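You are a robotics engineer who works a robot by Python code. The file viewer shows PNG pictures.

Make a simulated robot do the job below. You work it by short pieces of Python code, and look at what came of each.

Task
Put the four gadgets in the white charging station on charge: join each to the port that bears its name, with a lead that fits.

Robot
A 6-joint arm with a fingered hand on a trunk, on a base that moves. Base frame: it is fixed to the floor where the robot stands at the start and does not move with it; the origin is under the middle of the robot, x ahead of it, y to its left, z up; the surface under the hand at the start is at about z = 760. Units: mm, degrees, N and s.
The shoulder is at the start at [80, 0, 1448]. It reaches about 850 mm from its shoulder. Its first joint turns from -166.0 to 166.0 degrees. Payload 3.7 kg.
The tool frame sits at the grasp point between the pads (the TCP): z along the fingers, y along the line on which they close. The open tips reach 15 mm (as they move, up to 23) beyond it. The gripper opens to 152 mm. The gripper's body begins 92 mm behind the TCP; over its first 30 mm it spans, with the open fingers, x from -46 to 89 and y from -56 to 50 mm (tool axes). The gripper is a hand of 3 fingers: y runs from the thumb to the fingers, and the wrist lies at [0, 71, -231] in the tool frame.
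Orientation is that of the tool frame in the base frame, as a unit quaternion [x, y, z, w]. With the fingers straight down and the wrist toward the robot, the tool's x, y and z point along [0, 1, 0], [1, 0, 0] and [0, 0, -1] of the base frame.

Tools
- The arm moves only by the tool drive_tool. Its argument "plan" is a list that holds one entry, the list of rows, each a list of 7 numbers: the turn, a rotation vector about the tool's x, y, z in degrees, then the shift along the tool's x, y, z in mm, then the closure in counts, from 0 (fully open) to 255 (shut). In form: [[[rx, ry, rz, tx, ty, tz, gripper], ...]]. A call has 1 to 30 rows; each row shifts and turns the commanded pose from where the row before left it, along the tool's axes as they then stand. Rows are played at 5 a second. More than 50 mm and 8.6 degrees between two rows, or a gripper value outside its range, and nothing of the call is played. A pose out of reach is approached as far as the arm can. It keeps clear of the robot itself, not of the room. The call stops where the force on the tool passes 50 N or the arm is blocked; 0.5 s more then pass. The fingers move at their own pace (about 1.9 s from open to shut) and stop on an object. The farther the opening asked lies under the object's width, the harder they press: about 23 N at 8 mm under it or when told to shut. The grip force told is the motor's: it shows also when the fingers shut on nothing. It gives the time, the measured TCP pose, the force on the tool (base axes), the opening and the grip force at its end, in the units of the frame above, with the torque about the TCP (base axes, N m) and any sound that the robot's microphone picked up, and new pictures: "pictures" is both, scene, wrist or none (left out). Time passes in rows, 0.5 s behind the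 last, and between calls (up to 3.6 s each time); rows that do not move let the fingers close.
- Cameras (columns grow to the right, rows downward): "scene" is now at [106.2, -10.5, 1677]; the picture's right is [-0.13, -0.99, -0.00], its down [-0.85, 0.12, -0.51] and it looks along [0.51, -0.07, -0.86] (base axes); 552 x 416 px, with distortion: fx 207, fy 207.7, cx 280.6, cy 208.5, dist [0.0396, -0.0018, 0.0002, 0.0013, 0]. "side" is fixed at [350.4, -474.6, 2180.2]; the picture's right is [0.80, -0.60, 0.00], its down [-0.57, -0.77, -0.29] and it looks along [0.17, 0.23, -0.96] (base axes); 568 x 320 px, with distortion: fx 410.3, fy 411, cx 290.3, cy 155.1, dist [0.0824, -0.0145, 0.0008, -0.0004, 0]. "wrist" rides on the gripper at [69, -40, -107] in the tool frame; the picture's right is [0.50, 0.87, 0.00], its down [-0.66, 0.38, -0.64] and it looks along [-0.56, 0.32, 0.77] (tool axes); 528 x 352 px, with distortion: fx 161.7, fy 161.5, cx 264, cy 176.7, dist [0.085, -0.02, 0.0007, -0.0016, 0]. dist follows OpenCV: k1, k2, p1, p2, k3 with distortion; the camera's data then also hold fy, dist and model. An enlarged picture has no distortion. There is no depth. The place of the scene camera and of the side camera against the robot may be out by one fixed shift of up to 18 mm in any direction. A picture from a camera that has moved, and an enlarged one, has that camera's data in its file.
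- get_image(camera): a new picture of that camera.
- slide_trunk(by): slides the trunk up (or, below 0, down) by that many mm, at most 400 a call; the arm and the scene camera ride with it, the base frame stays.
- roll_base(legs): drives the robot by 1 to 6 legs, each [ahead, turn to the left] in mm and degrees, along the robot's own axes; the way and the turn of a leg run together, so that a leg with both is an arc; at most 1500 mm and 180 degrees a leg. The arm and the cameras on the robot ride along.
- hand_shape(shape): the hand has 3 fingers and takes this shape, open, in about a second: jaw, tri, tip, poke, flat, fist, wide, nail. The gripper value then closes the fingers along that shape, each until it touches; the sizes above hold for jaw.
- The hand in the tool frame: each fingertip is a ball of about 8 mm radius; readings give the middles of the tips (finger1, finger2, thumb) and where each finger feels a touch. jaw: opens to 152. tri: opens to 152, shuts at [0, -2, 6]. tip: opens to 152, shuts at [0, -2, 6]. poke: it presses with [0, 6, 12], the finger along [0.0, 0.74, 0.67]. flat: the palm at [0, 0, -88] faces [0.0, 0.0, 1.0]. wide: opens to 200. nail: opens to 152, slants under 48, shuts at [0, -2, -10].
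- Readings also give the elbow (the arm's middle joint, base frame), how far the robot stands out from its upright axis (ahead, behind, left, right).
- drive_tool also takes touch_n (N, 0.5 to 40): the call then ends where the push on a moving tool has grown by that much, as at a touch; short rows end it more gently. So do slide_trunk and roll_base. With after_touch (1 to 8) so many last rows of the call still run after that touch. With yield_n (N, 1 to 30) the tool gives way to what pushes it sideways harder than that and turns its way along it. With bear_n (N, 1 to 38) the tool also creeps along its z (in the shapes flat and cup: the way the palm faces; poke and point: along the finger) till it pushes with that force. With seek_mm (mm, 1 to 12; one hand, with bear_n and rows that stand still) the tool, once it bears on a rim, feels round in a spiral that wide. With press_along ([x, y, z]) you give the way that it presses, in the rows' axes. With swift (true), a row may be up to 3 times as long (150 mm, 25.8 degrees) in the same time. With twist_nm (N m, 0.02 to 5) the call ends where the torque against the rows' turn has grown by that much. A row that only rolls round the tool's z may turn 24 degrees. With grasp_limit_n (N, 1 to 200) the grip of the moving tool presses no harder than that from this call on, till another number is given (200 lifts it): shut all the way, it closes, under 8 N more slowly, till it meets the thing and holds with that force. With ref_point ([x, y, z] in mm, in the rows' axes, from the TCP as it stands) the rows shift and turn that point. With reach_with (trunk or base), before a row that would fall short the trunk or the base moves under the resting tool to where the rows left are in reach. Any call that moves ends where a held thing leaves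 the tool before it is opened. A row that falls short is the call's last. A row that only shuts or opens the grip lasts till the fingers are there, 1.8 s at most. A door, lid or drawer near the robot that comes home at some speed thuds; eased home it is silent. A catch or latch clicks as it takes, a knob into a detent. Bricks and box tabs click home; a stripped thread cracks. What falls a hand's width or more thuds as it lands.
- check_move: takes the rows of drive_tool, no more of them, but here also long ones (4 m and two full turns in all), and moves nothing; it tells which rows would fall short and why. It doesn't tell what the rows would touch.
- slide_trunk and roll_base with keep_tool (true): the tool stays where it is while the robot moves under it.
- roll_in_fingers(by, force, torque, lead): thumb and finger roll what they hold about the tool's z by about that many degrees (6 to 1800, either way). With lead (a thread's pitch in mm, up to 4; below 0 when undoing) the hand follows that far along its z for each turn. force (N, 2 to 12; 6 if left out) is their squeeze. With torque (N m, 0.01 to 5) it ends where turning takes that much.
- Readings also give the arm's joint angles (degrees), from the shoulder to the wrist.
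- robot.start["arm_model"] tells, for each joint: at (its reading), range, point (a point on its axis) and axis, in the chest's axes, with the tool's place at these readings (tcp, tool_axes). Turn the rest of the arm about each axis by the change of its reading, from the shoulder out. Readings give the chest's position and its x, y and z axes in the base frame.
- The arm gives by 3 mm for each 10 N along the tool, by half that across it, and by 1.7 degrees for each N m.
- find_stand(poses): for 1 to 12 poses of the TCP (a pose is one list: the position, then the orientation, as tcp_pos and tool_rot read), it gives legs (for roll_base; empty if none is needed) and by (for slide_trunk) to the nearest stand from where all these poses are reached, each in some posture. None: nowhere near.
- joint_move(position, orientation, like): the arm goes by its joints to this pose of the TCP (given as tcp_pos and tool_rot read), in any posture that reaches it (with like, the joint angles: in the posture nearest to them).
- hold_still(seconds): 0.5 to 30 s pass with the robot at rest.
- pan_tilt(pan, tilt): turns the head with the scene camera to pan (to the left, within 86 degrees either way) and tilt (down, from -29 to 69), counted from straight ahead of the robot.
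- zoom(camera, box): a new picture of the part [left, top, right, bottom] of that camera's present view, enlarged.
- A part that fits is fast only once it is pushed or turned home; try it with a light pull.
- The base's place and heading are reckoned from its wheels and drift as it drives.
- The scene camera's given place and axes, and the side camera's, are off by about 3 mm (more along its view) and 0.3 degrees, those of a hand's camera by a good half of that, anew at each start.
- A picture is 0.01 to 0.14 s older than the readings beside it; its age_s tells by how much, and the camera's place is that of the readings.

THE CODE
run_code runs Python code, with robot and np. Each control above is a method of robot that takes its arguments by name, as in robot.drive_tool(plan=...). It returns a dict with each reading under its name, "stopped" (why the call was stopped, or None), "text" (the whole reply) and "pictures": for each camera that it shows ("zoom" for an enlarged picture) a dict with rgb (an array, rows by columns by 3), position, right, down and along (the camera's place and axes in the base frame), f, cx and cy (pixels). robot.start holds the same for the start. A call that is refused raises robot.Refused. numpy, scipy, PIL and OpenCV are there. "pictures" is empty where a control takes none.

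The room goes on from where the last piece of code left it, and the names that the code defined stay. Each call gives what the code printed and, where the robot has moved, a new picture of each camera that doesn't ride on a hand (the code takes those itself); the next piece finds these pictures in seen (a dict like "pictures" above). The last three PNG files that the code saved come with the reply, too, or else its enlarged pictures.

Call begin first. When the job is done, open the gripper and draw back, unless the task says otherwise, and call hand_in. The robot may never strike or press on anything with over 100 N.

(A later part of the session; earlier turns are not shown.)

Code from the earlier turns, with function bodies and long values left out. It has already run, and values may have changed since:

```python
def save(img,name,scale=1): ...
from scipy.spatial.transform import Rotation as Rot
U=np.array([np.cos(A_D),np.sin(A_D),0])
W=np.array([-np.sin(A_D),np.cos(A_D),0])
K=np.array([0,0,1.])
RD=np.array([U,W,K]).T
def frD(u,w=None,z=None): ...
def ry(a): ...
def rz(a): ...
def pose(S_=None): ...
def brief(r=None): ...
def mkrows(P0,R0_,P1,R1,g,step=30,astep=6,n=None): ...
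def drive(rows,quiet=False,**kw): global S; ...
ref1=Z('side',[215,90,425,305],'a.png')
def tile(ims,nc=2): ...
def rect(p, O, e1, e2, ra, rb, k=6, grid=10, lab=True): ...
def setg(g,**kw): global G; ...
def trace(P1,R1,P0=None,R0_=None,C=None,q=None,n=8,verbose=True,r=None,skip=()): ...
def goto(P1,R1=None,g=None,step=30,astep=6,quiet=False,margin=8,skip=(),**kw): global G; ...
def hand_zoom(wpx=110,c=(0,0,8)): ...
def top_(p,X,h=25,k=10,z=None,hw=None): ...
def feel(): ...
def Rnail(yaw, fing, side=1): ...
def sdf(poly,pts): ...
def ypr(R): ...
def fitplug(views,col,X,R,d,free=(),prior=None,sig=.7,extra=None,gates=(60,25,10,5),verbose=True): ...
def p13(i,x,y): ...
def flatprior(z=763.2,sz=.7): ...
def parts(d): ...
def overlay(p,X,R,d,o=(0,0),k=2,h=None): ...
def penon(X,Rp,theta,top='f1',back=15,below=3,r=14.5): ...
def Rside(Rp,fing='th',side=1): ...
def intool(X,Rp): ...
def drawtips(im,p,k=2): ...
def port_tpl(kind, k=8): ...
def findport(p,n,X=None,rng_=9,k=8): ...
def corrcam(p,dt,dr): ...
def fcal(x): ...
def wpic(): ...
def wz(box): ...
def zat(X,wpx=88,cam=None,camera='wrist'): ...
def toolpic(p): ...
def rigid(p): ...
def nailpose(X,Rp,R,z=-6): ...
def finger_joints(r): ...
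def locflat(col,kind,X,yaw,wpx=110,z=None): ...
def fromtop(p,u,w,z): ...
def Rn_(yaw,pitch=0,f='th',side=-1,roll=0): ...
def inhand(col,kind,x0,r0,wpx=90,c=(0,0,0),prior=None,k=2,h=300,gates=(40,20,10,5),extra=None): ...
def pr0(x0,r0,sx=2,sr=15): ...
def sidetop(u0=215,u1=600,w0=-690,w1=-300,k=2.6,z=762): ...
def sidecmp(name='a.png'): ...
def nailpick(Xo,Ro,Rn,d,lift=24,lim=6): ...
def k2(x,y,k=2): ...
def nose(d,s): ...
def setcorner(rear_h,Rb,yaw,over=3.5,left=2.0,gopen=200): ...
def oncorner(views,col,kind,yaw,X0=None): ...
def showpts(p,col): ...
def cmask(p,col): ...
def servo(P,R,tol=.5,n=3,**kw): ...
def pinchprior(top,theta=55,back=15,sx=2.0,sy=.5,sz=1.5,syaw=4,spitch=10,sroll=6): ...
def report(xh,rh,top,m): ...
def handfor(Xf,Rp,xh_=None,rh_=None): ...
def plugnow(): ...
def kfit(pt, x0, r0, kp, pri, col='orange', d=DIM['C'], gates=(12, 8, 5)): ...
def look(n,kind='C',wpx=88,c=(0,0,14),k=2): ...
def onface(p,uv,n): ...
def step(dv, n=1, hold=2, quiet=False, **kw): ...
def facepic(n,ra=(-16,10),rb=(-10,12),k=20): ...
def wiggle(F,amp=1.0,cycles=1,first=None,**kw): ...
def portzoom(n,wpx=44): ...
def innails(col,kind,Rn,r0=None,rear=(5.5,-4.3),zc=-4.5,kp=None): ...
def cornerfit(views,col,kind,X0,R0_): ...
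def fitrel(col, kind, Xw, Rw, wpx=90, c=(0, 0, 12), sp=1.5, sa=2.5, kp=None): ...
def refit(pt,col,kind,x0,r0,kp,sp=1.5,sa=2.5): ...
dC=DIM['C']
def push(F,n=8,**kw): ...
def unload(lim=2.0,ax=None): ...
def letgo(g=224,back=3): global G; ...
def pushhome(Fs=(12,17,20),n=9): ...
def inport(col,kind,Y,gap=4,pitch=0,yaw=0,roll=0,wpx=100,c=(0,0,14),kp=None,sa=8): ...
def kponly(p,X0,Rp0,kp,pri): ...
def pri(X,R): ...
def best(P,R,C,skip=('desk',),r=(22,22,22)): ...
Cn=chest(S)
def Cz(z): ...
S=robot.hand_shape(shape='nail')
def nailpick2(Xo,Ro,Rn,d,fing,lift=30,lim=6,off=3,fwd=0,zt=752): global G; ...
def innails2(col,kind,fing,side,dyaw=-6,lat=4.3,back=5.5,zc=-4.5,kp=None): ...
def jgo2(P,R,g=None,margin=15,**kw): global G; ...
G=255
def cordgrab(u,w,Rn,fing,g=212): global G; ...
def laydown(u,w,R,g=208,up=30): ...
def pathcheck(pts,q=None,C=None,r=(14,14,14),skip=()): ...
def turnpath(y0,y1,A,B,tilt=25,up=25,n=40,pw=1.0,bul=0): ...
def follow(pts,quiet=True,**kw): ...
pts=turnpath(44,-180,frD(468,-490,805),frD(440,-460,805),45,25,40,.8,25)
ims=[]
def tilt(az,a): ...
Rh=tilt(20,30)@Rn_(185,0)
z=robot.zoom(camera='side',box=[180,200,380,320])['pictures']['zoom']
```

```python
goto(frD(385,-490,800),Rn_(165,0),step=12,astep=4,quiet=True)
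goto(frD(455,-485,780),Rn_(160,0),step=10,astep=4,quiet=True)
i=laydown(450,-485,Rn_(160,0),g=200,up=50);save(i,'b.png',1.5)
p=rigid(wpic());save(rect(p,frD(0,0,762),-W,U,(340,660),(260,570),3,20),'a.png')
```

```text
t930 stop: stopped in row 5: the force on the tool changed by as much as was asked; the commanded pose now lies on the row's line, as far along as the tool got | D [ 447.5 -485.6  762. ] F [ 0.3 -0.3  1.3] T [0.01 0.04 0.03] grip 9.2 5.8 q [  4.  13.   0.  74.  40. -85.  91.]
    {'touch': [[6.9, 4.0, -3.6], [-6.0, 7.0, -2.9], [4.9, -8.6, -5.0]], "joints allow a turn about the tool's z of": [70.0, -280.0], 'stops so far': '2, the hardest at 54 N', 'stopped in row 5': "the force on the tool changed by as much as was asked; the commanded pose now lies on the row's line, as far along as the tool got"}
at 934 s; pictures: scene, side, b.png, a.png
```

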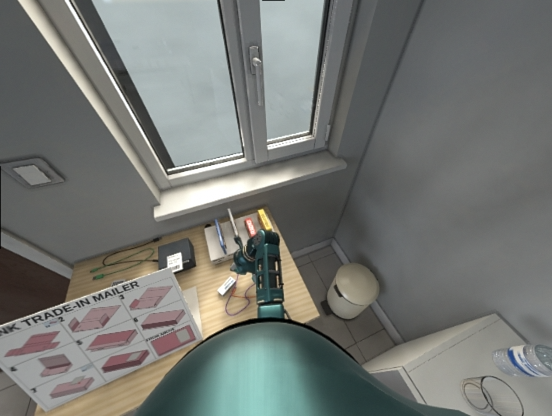

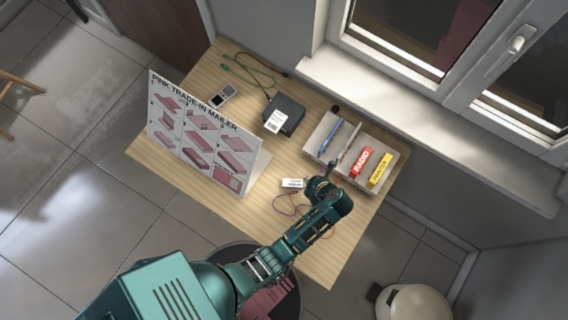

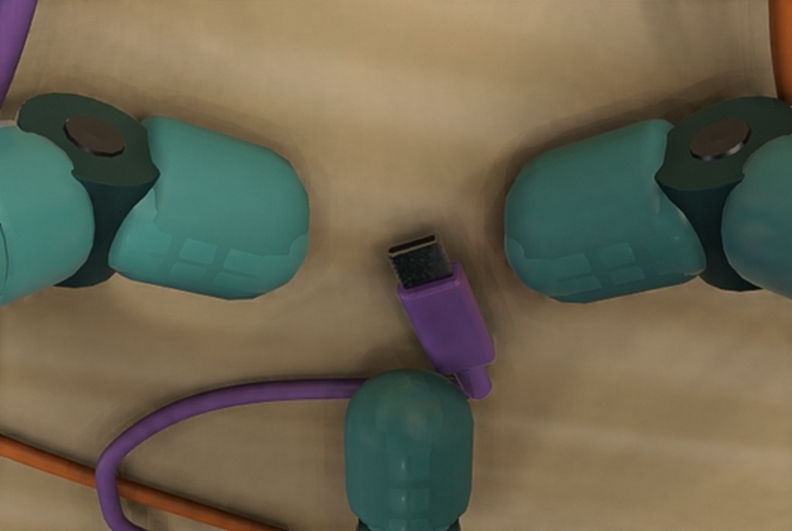

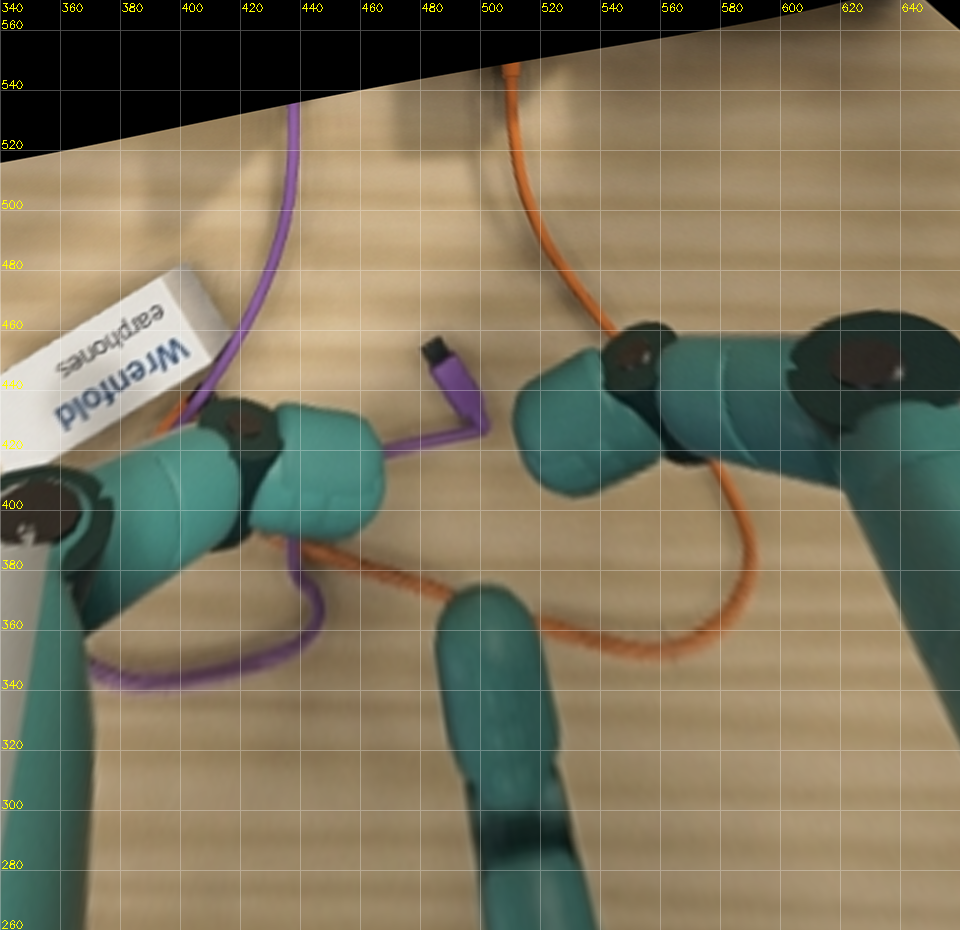

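```python
for y,u,w in ((108,418,-462),(150,400,-510),(185,400,-520),(195,400,-520),(205,400,-520),(195,380,-540),(-12,418,-462),(70,400,-520)): print(y,best(frD(u,w,768),Rn_(y,0),Cn)[1:])
goto(frD(418,-462,800),Rn_(112,0),g=214)
p=rigid(zat(frD(415,-465,763),220));save(top_(p,frD(415,-465,762),55,7),'a.png');feel()
```

```text
108 (22, (20.7, 'ear', 'th'), array([ -5.,  -2.,   0.,  95.,  19., -56., 150.]))
150 (29, (44.2, 'ear', 'th'), array([ 11.,   4.,   0.,  88.,  40., -86.,  97.]))
185 (9, (69.5, 'ear', 'th'), array([  11.,   12.,    0.,   77.,   36., -106.,   67.]))
195 (4, (73.1, 'o1', 'f1'), array([  10.,   14.,    0.,   74.,   34., -111.,   59.]))
205 (0, (69.1, 'o1', 'f1'), array([   9.,   15.,    0.,   72.,   30., -115.,   51.]))
195 (1, (97.7, 'o1', 'f1'), array([  14.,   12.,    0.,   77.,   32., -114.,   56.]))
-12 (13, (20.7, 'ear', 'f2'), array([ -20.,   12.,    0.,   76.,  -38., -102.,  -73.]))
70 (5, (73.8, 'ear', 'f2'), array([  -2.,   -5.,    0.,   97.,   -8.,  -53., -167.]))
t936 stop: None | D [ 417.2 -461.9  799.4] F [1.1 0.8 0.8] T [-0.01  0.03 -0.02] grip 24.1 0.1 q [ -4.  -3.   0. 102.  20. -64. 148.]
    {"joints allow a turn about the tool's z of": [10.0, -90.0], 'stops so far': '2, the hardest at 54 N'}
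tips [[18.5, 10.2, -10.1], [-17.2, 10.4, -9.7], [0.2, -20.1, -9.7]] touch None
  tipsD [[414.4, -482.9, 809.4], [401.1, -449.8, 809.0], [435.9, -454.7, 809.2]]  touchD []
at 936 s; pictures: scene, side, a.png
```

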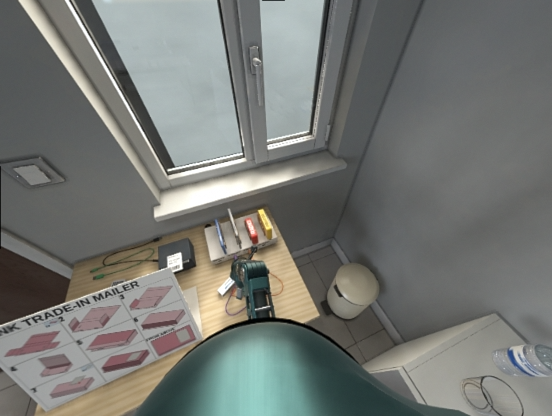

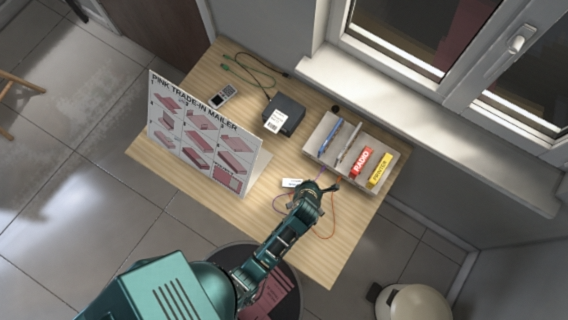

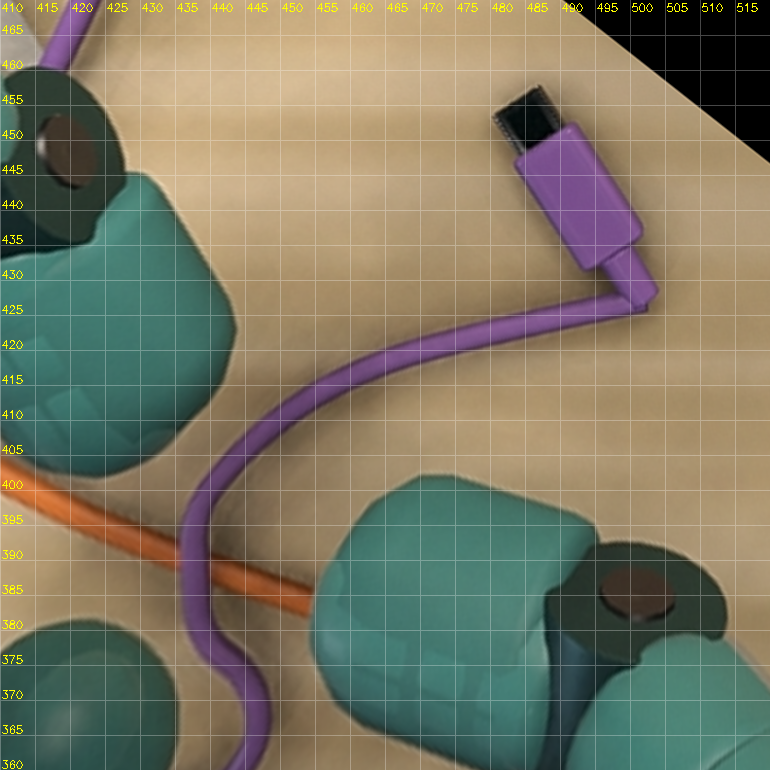

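```python
cordgrab(416.5,-467.5,Rn_(110,0),'th',g=214)
ims=[hand_zoom(260,(0,0,0))['rgb']]
for u,w,yw in ((405,-505,150),(410,-505,195),(385,-530,195)):
    goto(frD(u,w,769),Rn_(yw,0),step=8,astep=4,margin=0,skip=('desk',),quiet=True);ims.append(hand_zoom(260,(0,0,0))['rgb'])
save(tile(ims),'a.png',1.2);brief()
p=rigid(wpic());save(rect(p,frD(0,0,762),-W,U,(340,660),(260,570),3,20),'b.png')
```

```text
t941 stop: stopped in row 10: the force on the tool changed by as much as was asked; the commanded pose now lies on the row's line, as far along as the tool got | D [ 417.1 -468.6  759.3] F [-0.2  0.4  1.2] T [ 0.03  0.04 -0.02] grip 24.3 0.1 q [ -3.  -2.   0.  92.  22. -56. 144.]
    {"joints allow a turn about the tool's z of": [10.0, -110.0], 'stops so far': '2, the hardest at 54 N', 'stopped in row 10': "the force on the tool changed by as much as was asked; the commanded pose now lies on the row's line, as far along as the tool got"}
t952 stop: None | D [ 385.5 -530.2  767.3] F [ 0.1 -0.7 -0.3] T [ 0.01 -0.    0.01] grip 0.1 5.7 q [  13.   12.    0.   77.   33. -113.   58.]
    {"joints allow a turn about the tool's z of": [110.0, 0.0], 'stops so far': '2, the hardest at 54 N'}
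at 952 s; pictures: scene, side, a.png, b.png
```

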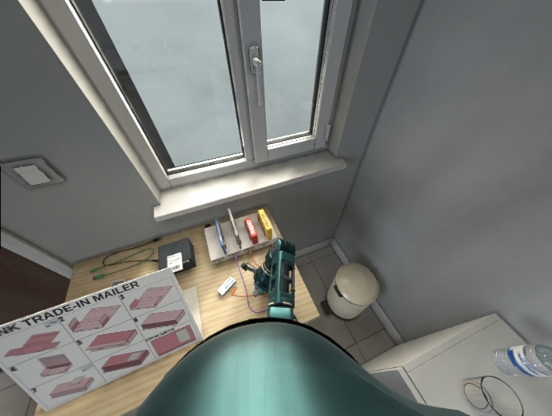

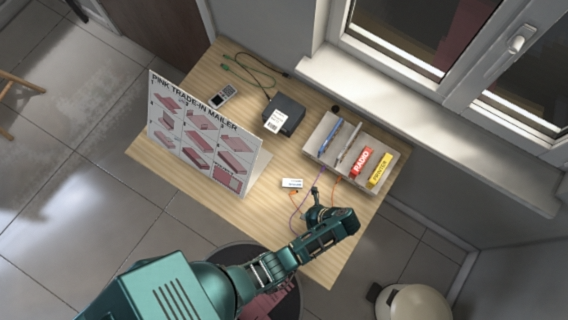

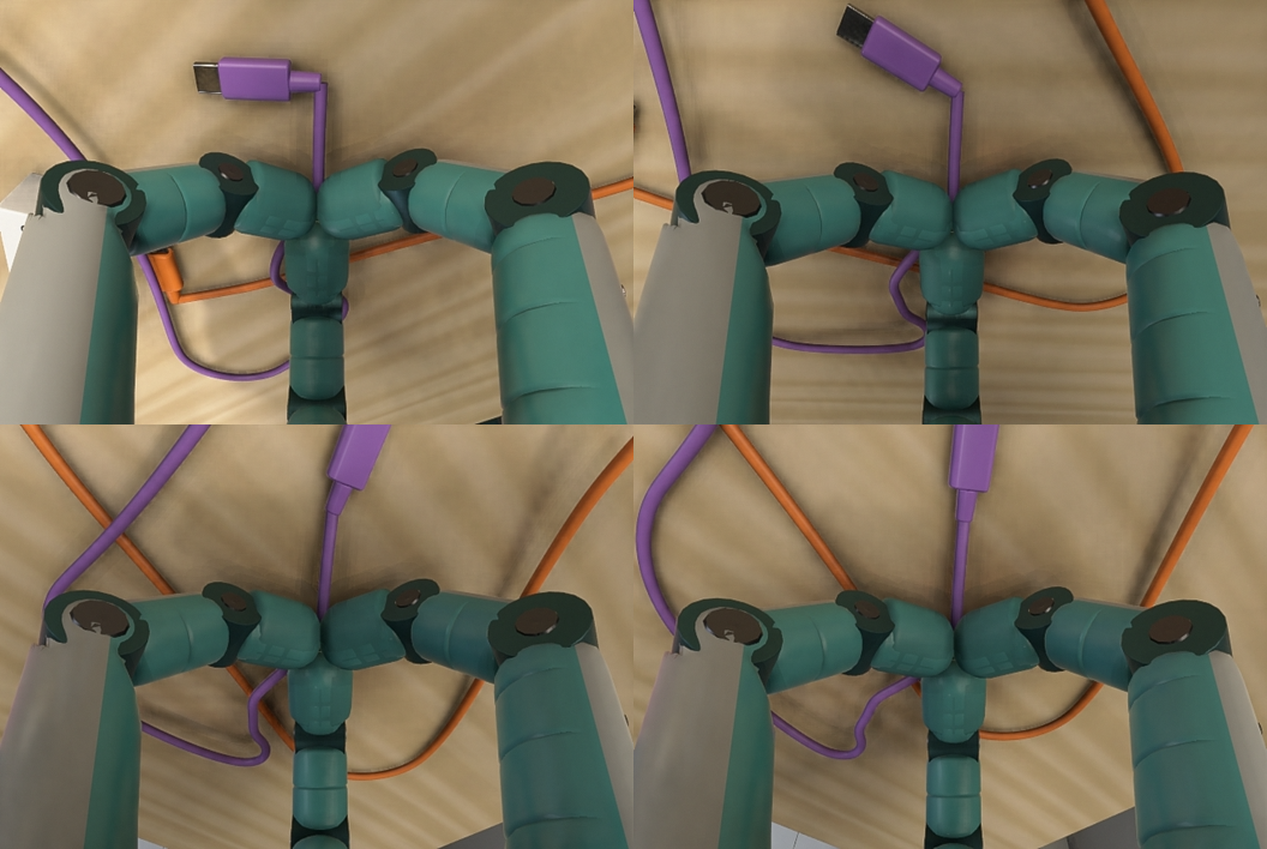

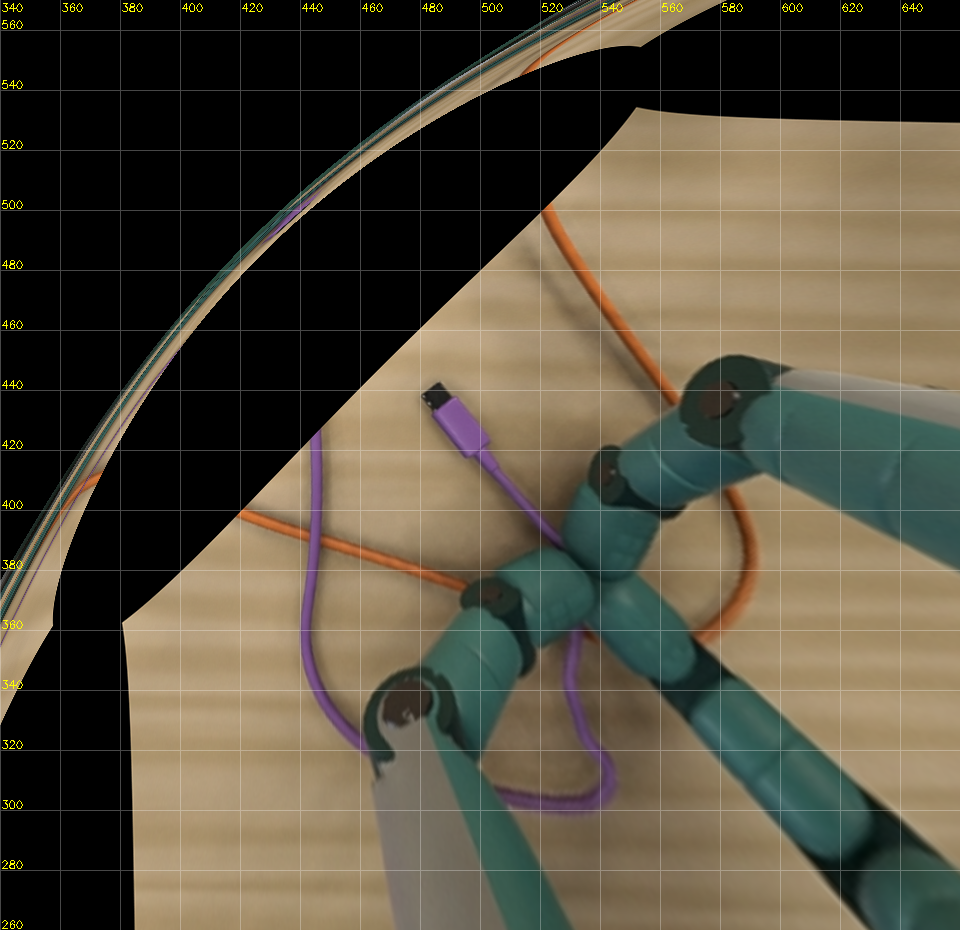

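```python
step(-5*K,3,1,True,touch_n=2)
setg(212,grasp_limit_n=200);drive([[0,0,0,0,0,0,G]]*3,True)
step(10*K,3,0,True)
goto(frD(420,-500,800),Rn_(170,0),g=204,quiet=True)
p=rigid(wpic());save(rect(p,frD(0,0,762),-W,U,(340,660),(260,570),3,20),'b.png')
Rn=Rn_(40,0)
jgo2(frD(428,-493,830),Rn)
goto(frD(428,-493,795)+3*Rn[:,1],Rn);feel()
p=rigid(zat(frD(428,-493,763),200));save(top_(p,frD(425,-495,762),55,7),'a.png')
```

```text
via [array([  5.,   1.,   0., 101.,  30., -98.,  54.]), array([-10.,  -4.,   0., 112., -20., -83., -97.])] (38.5, 'desk', 'f2')
t970 stop: None | D [ 427.9 -494.7  831.3] F [ 0.2 -0.2 -0.6] T [0.   0.01 0.02] grip 29.7 0.0 q [ -13.    3.    0.  102.  -31.  -80. -130.]
    {"joints allow a turn about the tool's z of": [60.0, -30.0], 'stops so far': '2, the hardest at 54 N'}
t971 stop: None | D [ 428.1 -489.1  792.8] F [-0.1  0.7 -0.3] T [-0.02 -0.05 -0.01] grip 29.7 0.1 q [ -14.    2.    0.   95.  -32.  -73. -124.]
    {"joints allow a turn about the tool's z of": [70.0, -30.0], 'stops so far': '2, the hardest at 54 N'}
tips [[20.8, 12.2, -10.0], [-19.4, 12.1, -9.9], [0.0, -24.0, -9.2]] touch None
  tipsD [[404.3, -493.0, 802.7], [435.3, -467.4, 802.7], [443.4, -507.6, 802.1]]  touchD []
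at 971 s; pictures: scene, side, b.png, a.png
```

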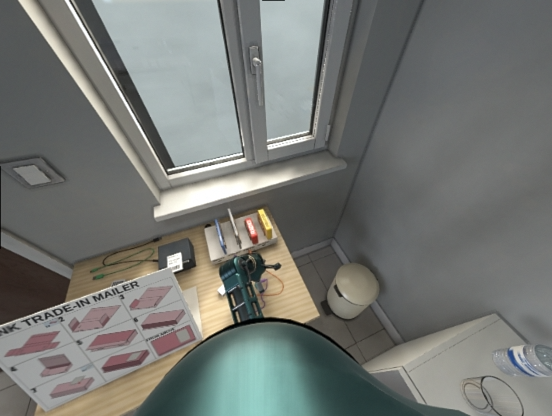

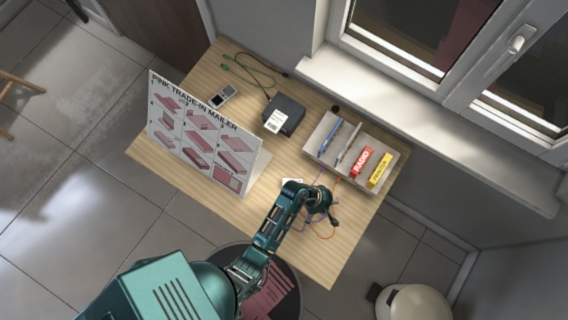

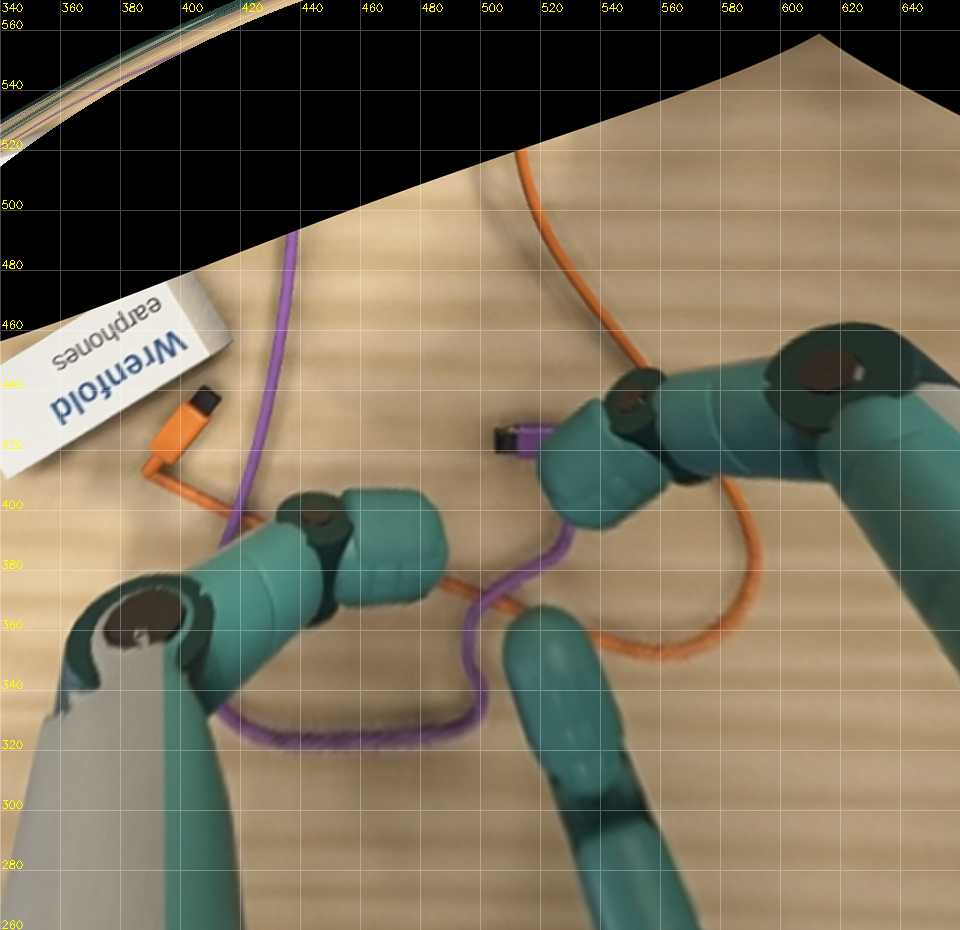

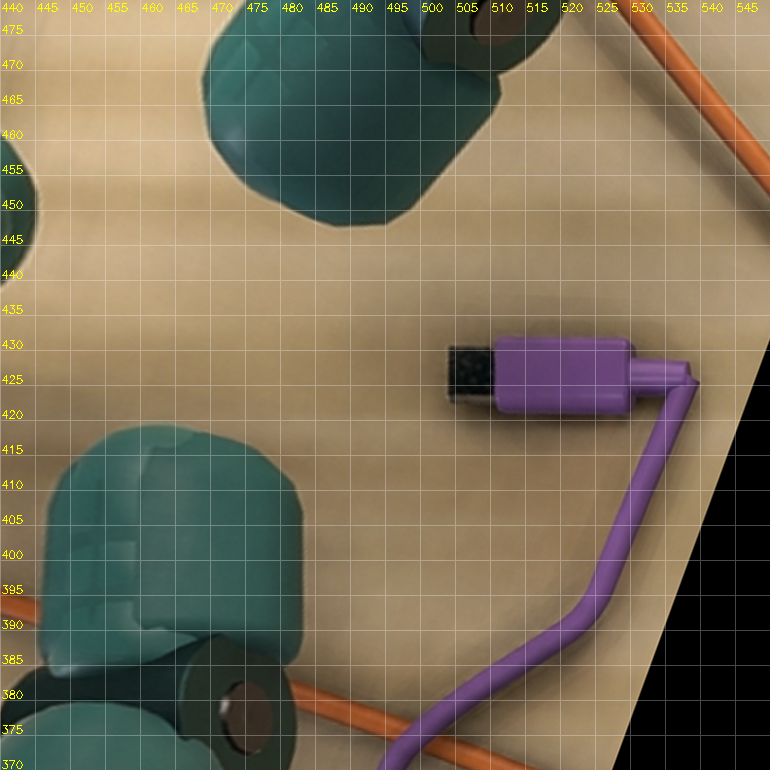

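```python
Xo,Ro,im=locflat('purple','C',frD(426,-510,763),88)
Rn=Rnail(80,'f2',1)
jgo2(frD(426,-520,820),Rn,g=208)
goto(frD(428,-520,795),Rn,quiet=True)
Xo,Ro,im=locflat('purple','C',Xo,88)
i0=nailpick2(Xo,Ro,Rn,dC,'f2',lift=28,fwd=1.0)
pz=hand_zoom(160,(0,0,0));save(pz['rgb'],'a.png',2);save(i0,'b.png',1.5)
```

```text
fit D [ 426.3 -511.1  763. ] ypr [88.9  0.  -0. ] n [186] cost 2.9 sd [0.12 0.19 0.29 0.5  0.7  0.44] {} off mm [[0.0, -0.0]]
via [array([-11.,  -5.,   0., 107., -22., -75., -88.]), array([  7.,  -2.,   0., 108.,  27., -86.,  77.])] (33.5, 'ear', 'f2')
t984 stop: None | D [ 425.  -520.2  818.8] F [-0.1  0.4 -0.1] T [0.02 0.02 0.02] grip 28.8 0.0 q [ 10.   6.   0.  96.  37. -88. 112.]
    {"joints allow a turn about the tool's z of": [50.0, -50.0], 'stops so far': '2, the hardest at 54 N'}
fit D [ 423.  -510.9  763. ] ypr [87.8  0.1 -0.1] n [139] cost 3.7 sd [0.26 0.24 0.3  0.5  0.7  0.86] {} off mm [[-0.0, -0.0]]
t989 stop: stopped in row 11: the force on the tool changed by as much as was asked; the commanded pose now lies on the row's line, as far along as the tool got | D [ 428.9 -519.5  758.4] F [0.1 0.4 1.3] T [-0.04  0.04  0.  ] grip 28.7 0.0 q [ 10.   7.   0.  81.  39. -77. 103.]
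    {'touch': [[18.5, 10.7, -1.3], None, None], "joints allow a turn about the tool's z of": [50.0, -90.0], 'stops so far': '2, the hardest at 54 N', 'stopped in row 11': "the force on the tool changed by as much as was asked; the commanded pose now lies on the row's line, as far along as the tool got"}
tips [[19.6, 11.6, -10.0], [-18.9, 10.6, -10.0], [0.3, -23.8, -10.2]] touch [[18.5, 10.7, -1.3], None, None]
  tipsD [[436.5, -541.0, 768.3], [407.6, -515.6, 768.4], [444.4, -501.5, 768.7]]  touchD [[436.3, -539.6, 759.6], None, None]
t993 stop: None | D [ 428.4 -520.9  784.8] F [ 0.5 -0.3  0.5] T [ 0.02  0.   -0.01] grip 9.7 4.9 q [ 10.   7.   0.  88.  38. -82. 107.]
    {'touch': [[4.6, 5.7, -4.1], [-9.2, 2.6, -4.8], [-5.0, -7.0, -3.9]], "joints allow a turn about the tool's z of": [50.0, -60.0], 'stops so far': '2, the hardest at 54 N'}
tips [[11.5, 6.8, -10.0], [-12.7, 7.5, -8.9], [-0.2, -13.1, -10.1]] touch [[4.6, 5.7, -4.1], [-9.2, 2.6, -4.8], [-5.0, -7.0, -3.9]]
  tipsD [[432.9, -533.5, 794.7], [413.8, -518.5, 793.7], [436.6, -510.8, 795.0]]  touchD [[428.3, -528.2, 788.9], [419.7, -517.0, 789.6], [429.0, -512.3, 788.8]]
at 993 s; pictures: scene, side, a.png, b.png
```

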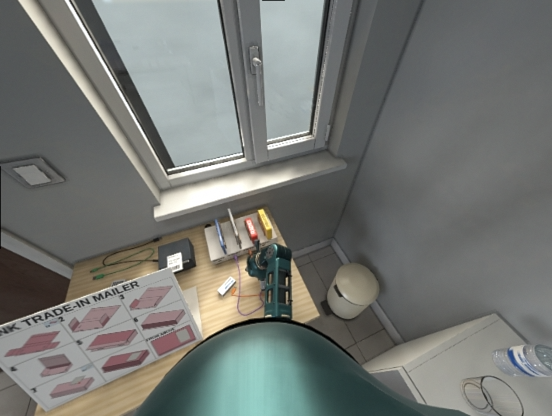

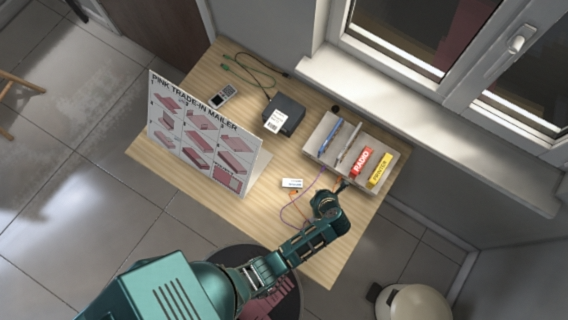

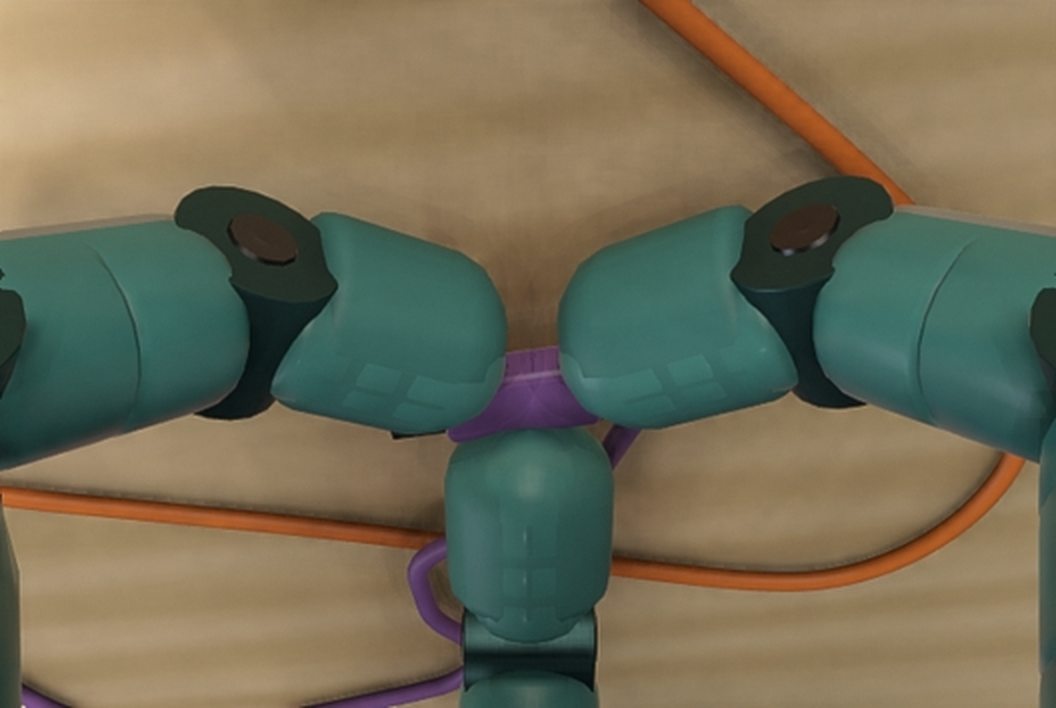

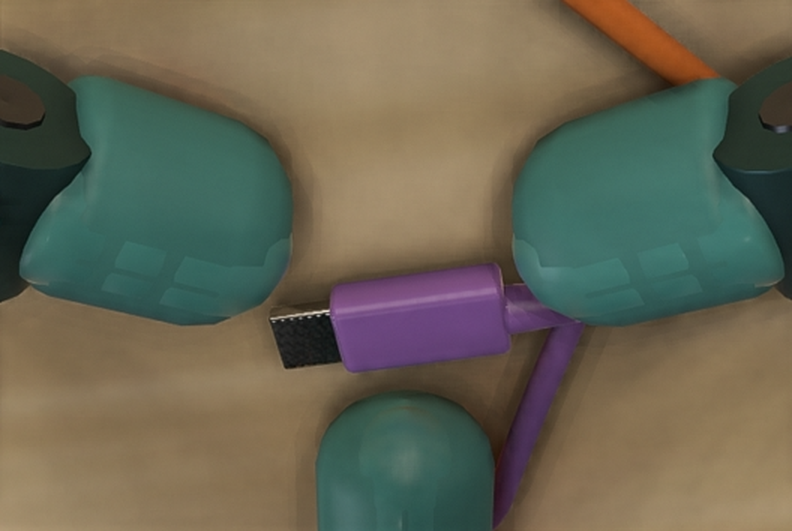

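```python
def seg(keys,n=6):
    out=[]
    for (Pa_,Ra_),(Pb_,Rb_) in zip(keys,keys[1:]):
        rv=Rot.from_matrix(Ra_.T@Rb_).as_rotvec();m=max(n,int(np.linalg.norm(Pb_-Pa_)/14),int(np.degrees(np.linalg.norm(rv))/4))
        out.append([(Pa_+(Pb_-Pa_)*t,Ra_@Rot.from_rotvec(rv*t).as_matrix()) for t in np.linspace(0,1,m+1)[1:]])
    return out
keys=[pose(),(frD(420,-610,860),tilt(0,10)@Rn_(135,0)),(frD(400,-560,1010),tilt(0,35)@Rn_(135,0)),(frD(440,-410,960),tilt(0,30)@Rn_(130,0)),(frD(460,-375,830),tilt(0,5)@Rn_(125,0))]
sg=seg(keys);print(pathcheck(sum(sg,[]))[:2])
assert pathcheck(sum(sg,[]))[0]>0 and pathcheck(sum(sg,[]))[1][0]>10
ims=[]
for s_ in sg:
    follow(s_);drive([[0,0,0,0,0,0,G]]*2,True);ims.append(wpic()['rgb'])
brief();save(tile(ims),'a.png',1.2)
p=rigid(wpic());save(rect(p,frD(0,0,762),-W,U,(300,620),(260,570),3,20),'b.png')
```

```text
(np.float64(9.0), (35.9, 'desk', 'f2'))
t1005 stop: None | D [ 460.2 -374.5  831.9] F [-0.3 -0.4  0.1] T [-0.01  0.    0.  ] grip 10.0 6.2 q [-18.   3.   0. 101.  20. -64. 148.]
    {'mean force': [0.05, -0.52, 0.08], 'touch': [[4.8, 5.4, -4.2], [-8.8, 2.5, -3.8], [-5.1, -7.7, -4.2]], "joints allow a turn about the tool's z of": [10.0, -90.0], 'stops so far': '2, the hardest at 54 N'}
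at 1005 s; pictures: scene, side, a.png, b.png
```

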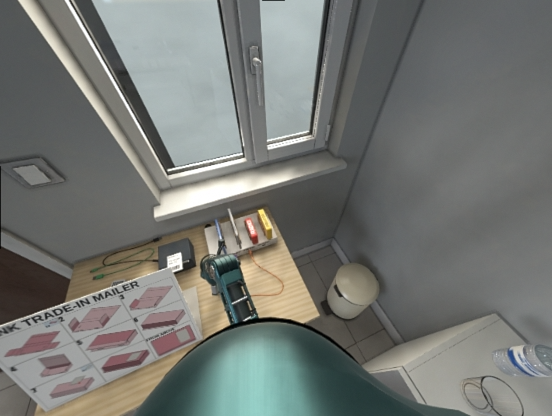

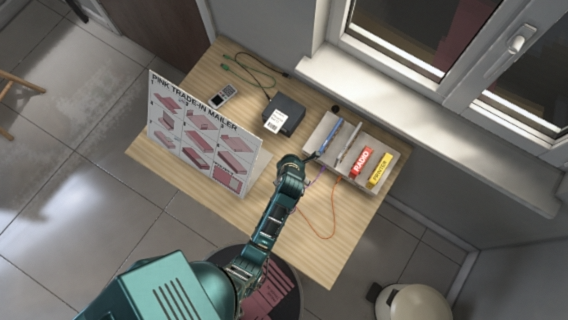

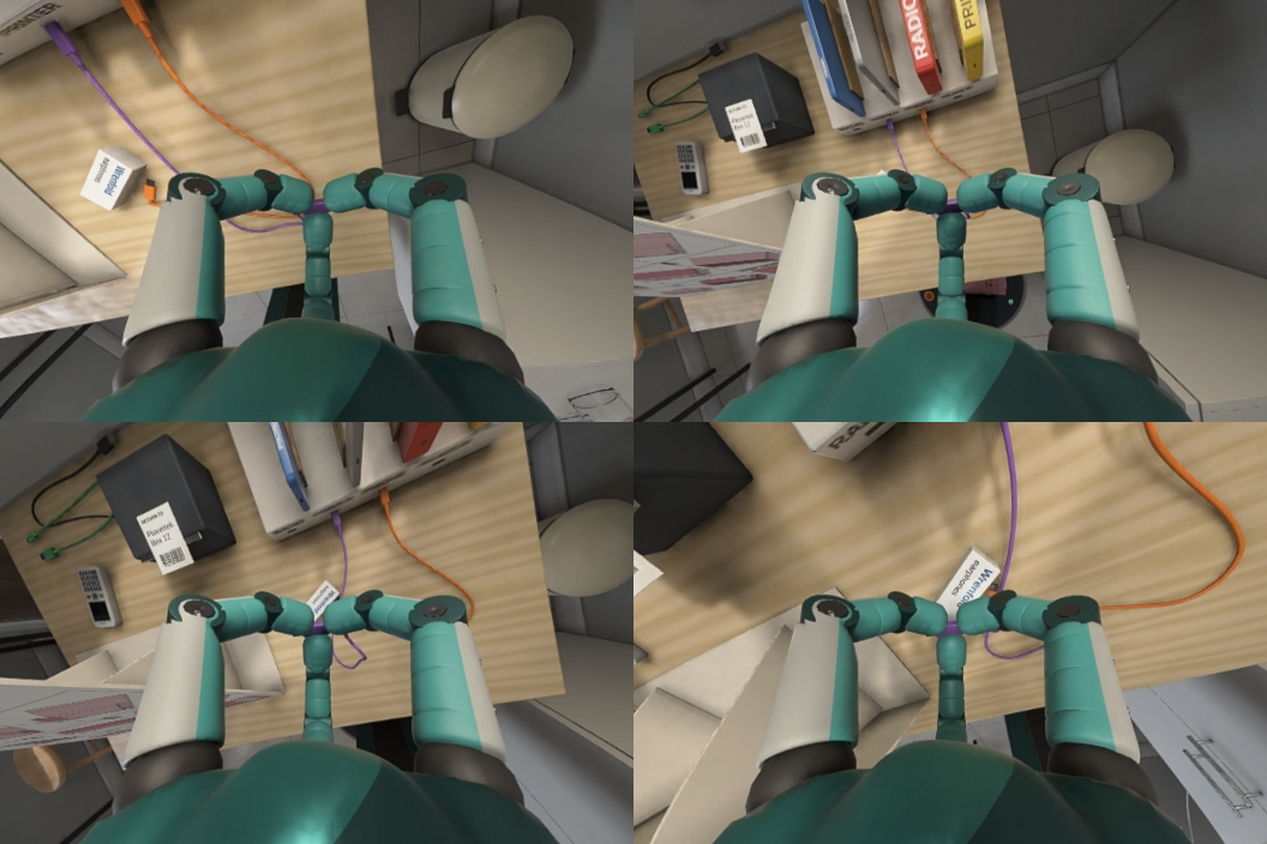

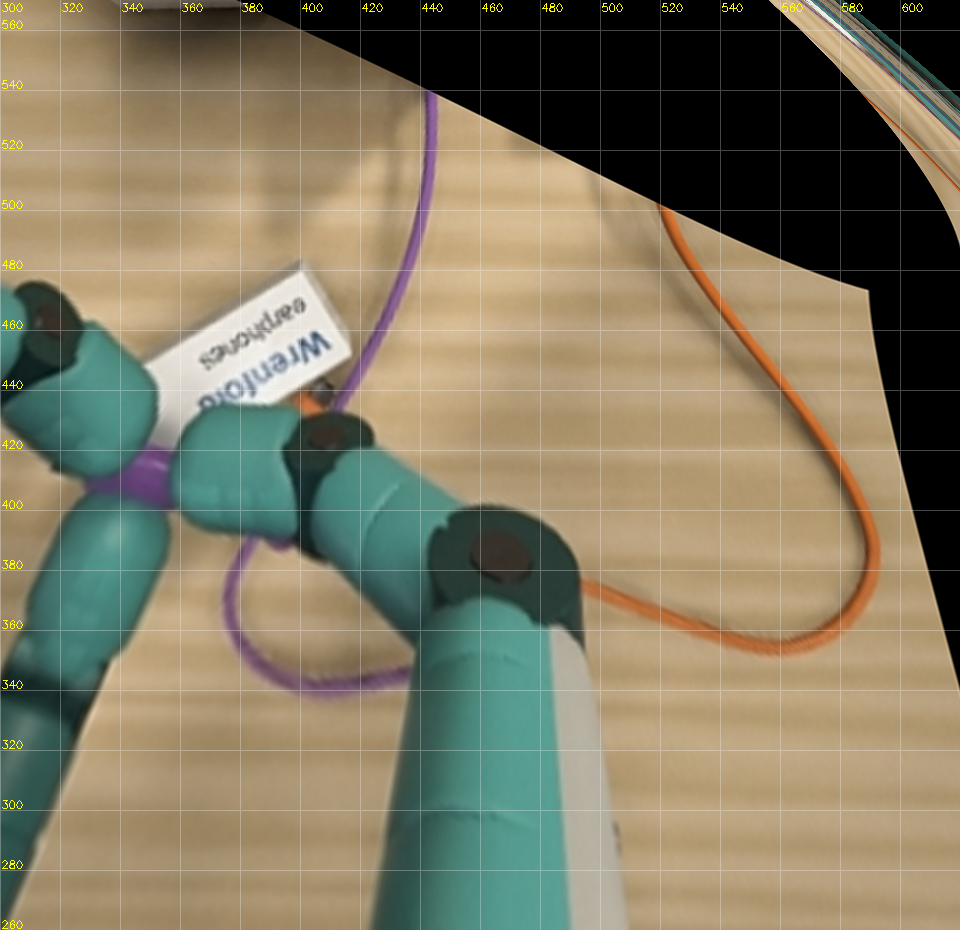

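```python
keys=[pose(),(frD(420,-520,950),tilt(0,30)@Rn_(130,0)),(frD(380,-630,1030),tilt(0,40)@Rn_(130,0)),(frD(370,-570,960),tilt(0,35)@Rn_(130,0)),(frD(400,-470,900),tilt(0,20)@Rn_(130,0)),(frD(460,-385,830),tilt(0,5)@Rn_(125,0))]
sg=seg(keys);print(pathcheck(sum(sg,[]))[:2])
assert pathcheck(sum(sg,[]))[0]>0 and pathcheck(sum(sg,[]))[1][0]>10
ims=[]
for s_ in sg[:2]: follow(s_,touch_n=3)
drive([[0,0,0,0,0,0,G]]*3)
save(wpic()['rgb'],'a.png',2);save(zat(frD(450,-530,860),150,camera='side')['rgb'],'b.png',1.5);save(zat(frD(450,-530,860),110,camera='scene')['rgb'],'c.png',1.5)
```

```text
(np.float64(14.3), (51.2, 'reader', 'cam'))
t1020 stop: None | D [ 381.3 -629.7 1029.7] F [-0.9  0.2 -1.4] T [ 0.02  0.02 -0.01] grip 9.4 6.0 q [ 50.   0.   0. 131.  76. -98. 105.]
    {'mean force': [0.05, -0.08, -0.4], 'touch': [[3.3, 6.4, -2.9], [-9.6, 3.0, -3.9], [-5.0, -7.9, -4.5]], "joints allow a turn about the tool's z of": [70.0, -20.0], 'stops so far': '2, the hardest at 54 N'}
at 1020 s; pictures: scene, side, a.png, b.png, c.png
```

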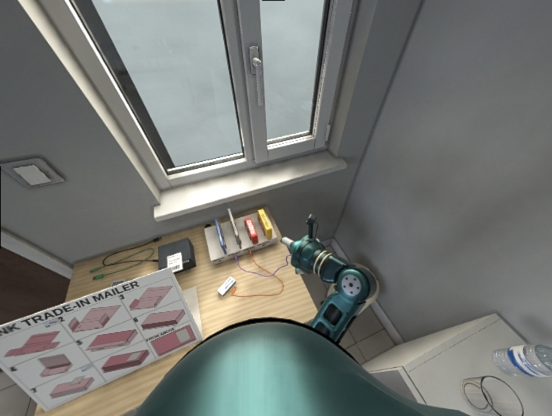

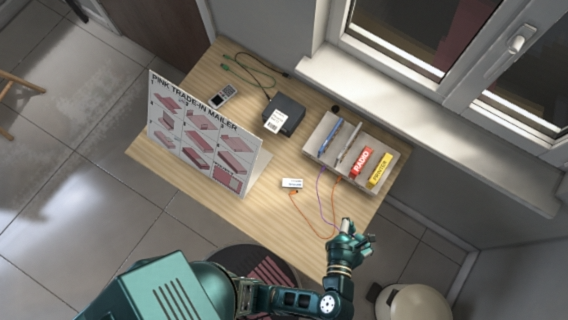

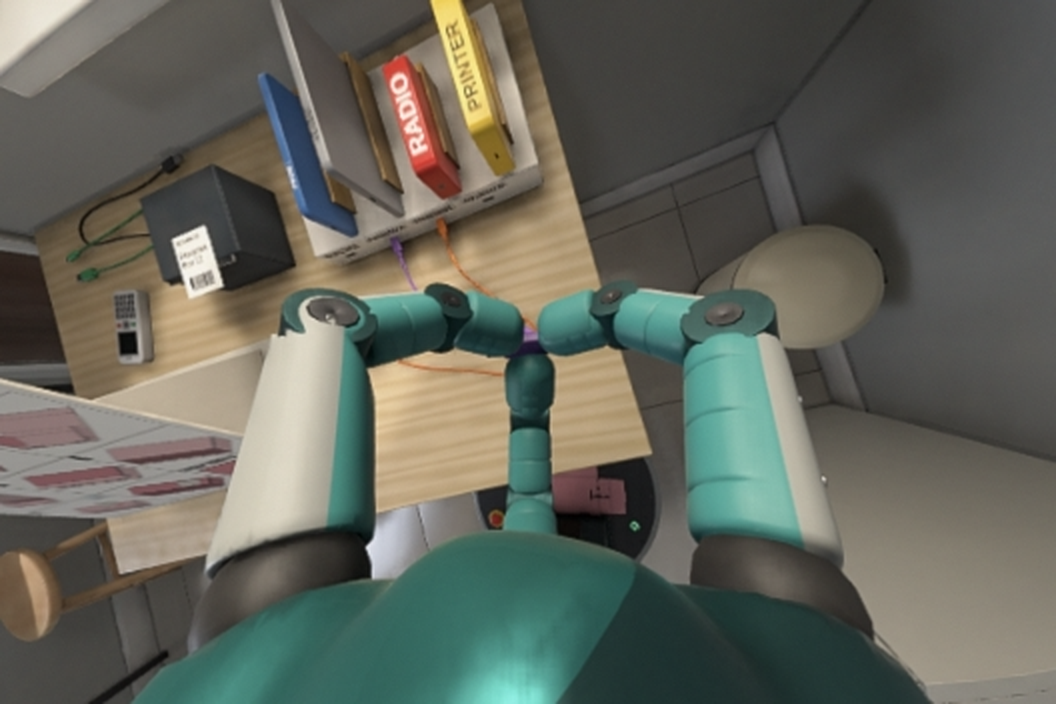

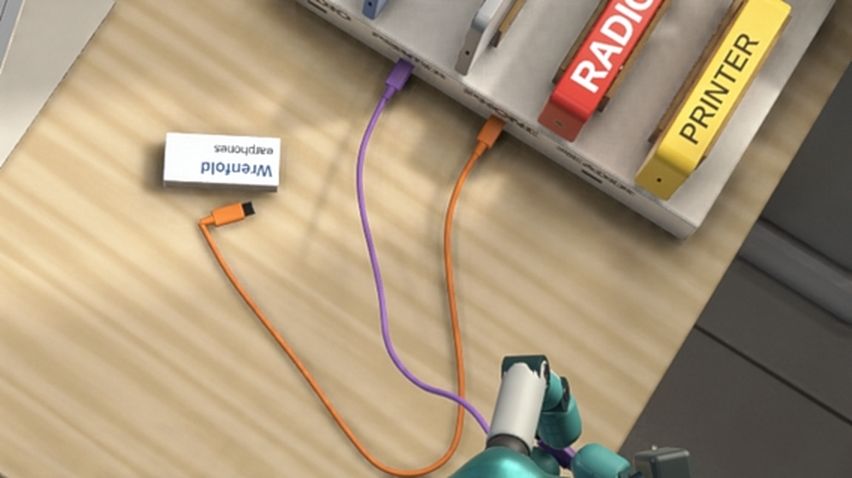

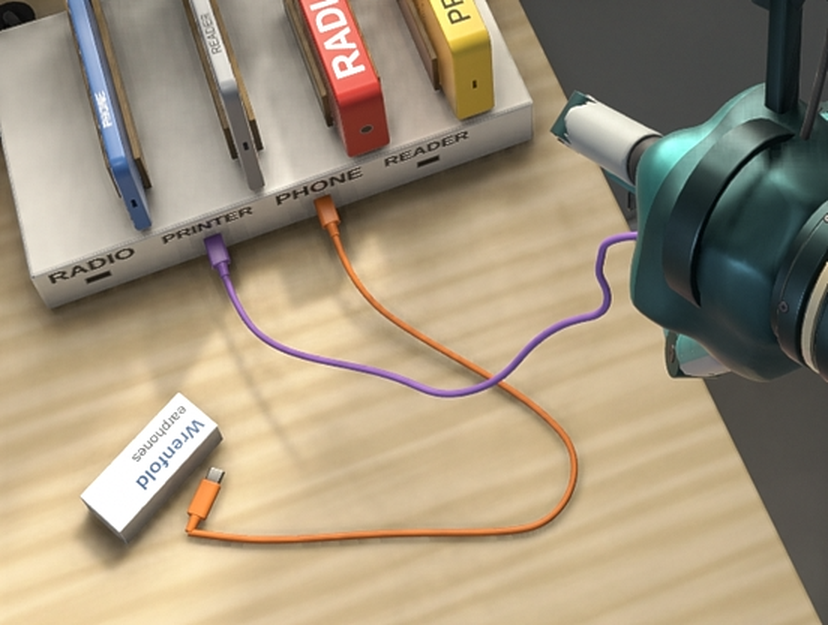

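```python
keys=[pose(),(frD(320,-610,930),tilt(0,30)@Rn_(130,0)),(frD(290,-520,860),tilt(0,15)@Rn_(130,0)),(frD(320,-430,830),tilt(0,10)@Rn_(128,0)),(frD(400,-385,820),tilt(0,5)@Rn_(125,0))]
sg=seg(keys);pc=pathcheck(sum(sg,[]));print(pc[:2])
assert pc[0]>0 and pc[1][0]>10
ims=[]
for s_ in sg:
    follow(s_);drive([[0,0,0,0,0,0,G]]*2,True);ims.append(zat(frD(420,-500,780),130,camera='side')['rgb'])
brief();save(tile(ims),'a.png',1.1)
p=rigid(wpic());save(rect(p,frD(0,0,762),-W,U,(300,620),(260,570),3,20),'b.png')
```

```text
(np.float64(11.8), (47.2, 'ear', 'th'))
t1026 stop: None | D [ 292.5 -529.2  866.5] F [-0.1  0.3  0.4] T [-0.03 -0.01 -0.01] grip 9.3 5.2 q [ 38. -23.   0. 128.  53. -91.  94.]
    {'mean force': [-0.19, 0.11, 0.14], 'touch': [[2.9, 6.1, -2.5], [-8.3, 2.4, -4.2], [-5.6, -6.8, -5.9]], "joints allow a turn about the tool's z of": [0.0, -30.0], 'stops so far': '2, the hardest at 54 N'}
at 1026 s; pictures: scene, side, a.png, b.png
```

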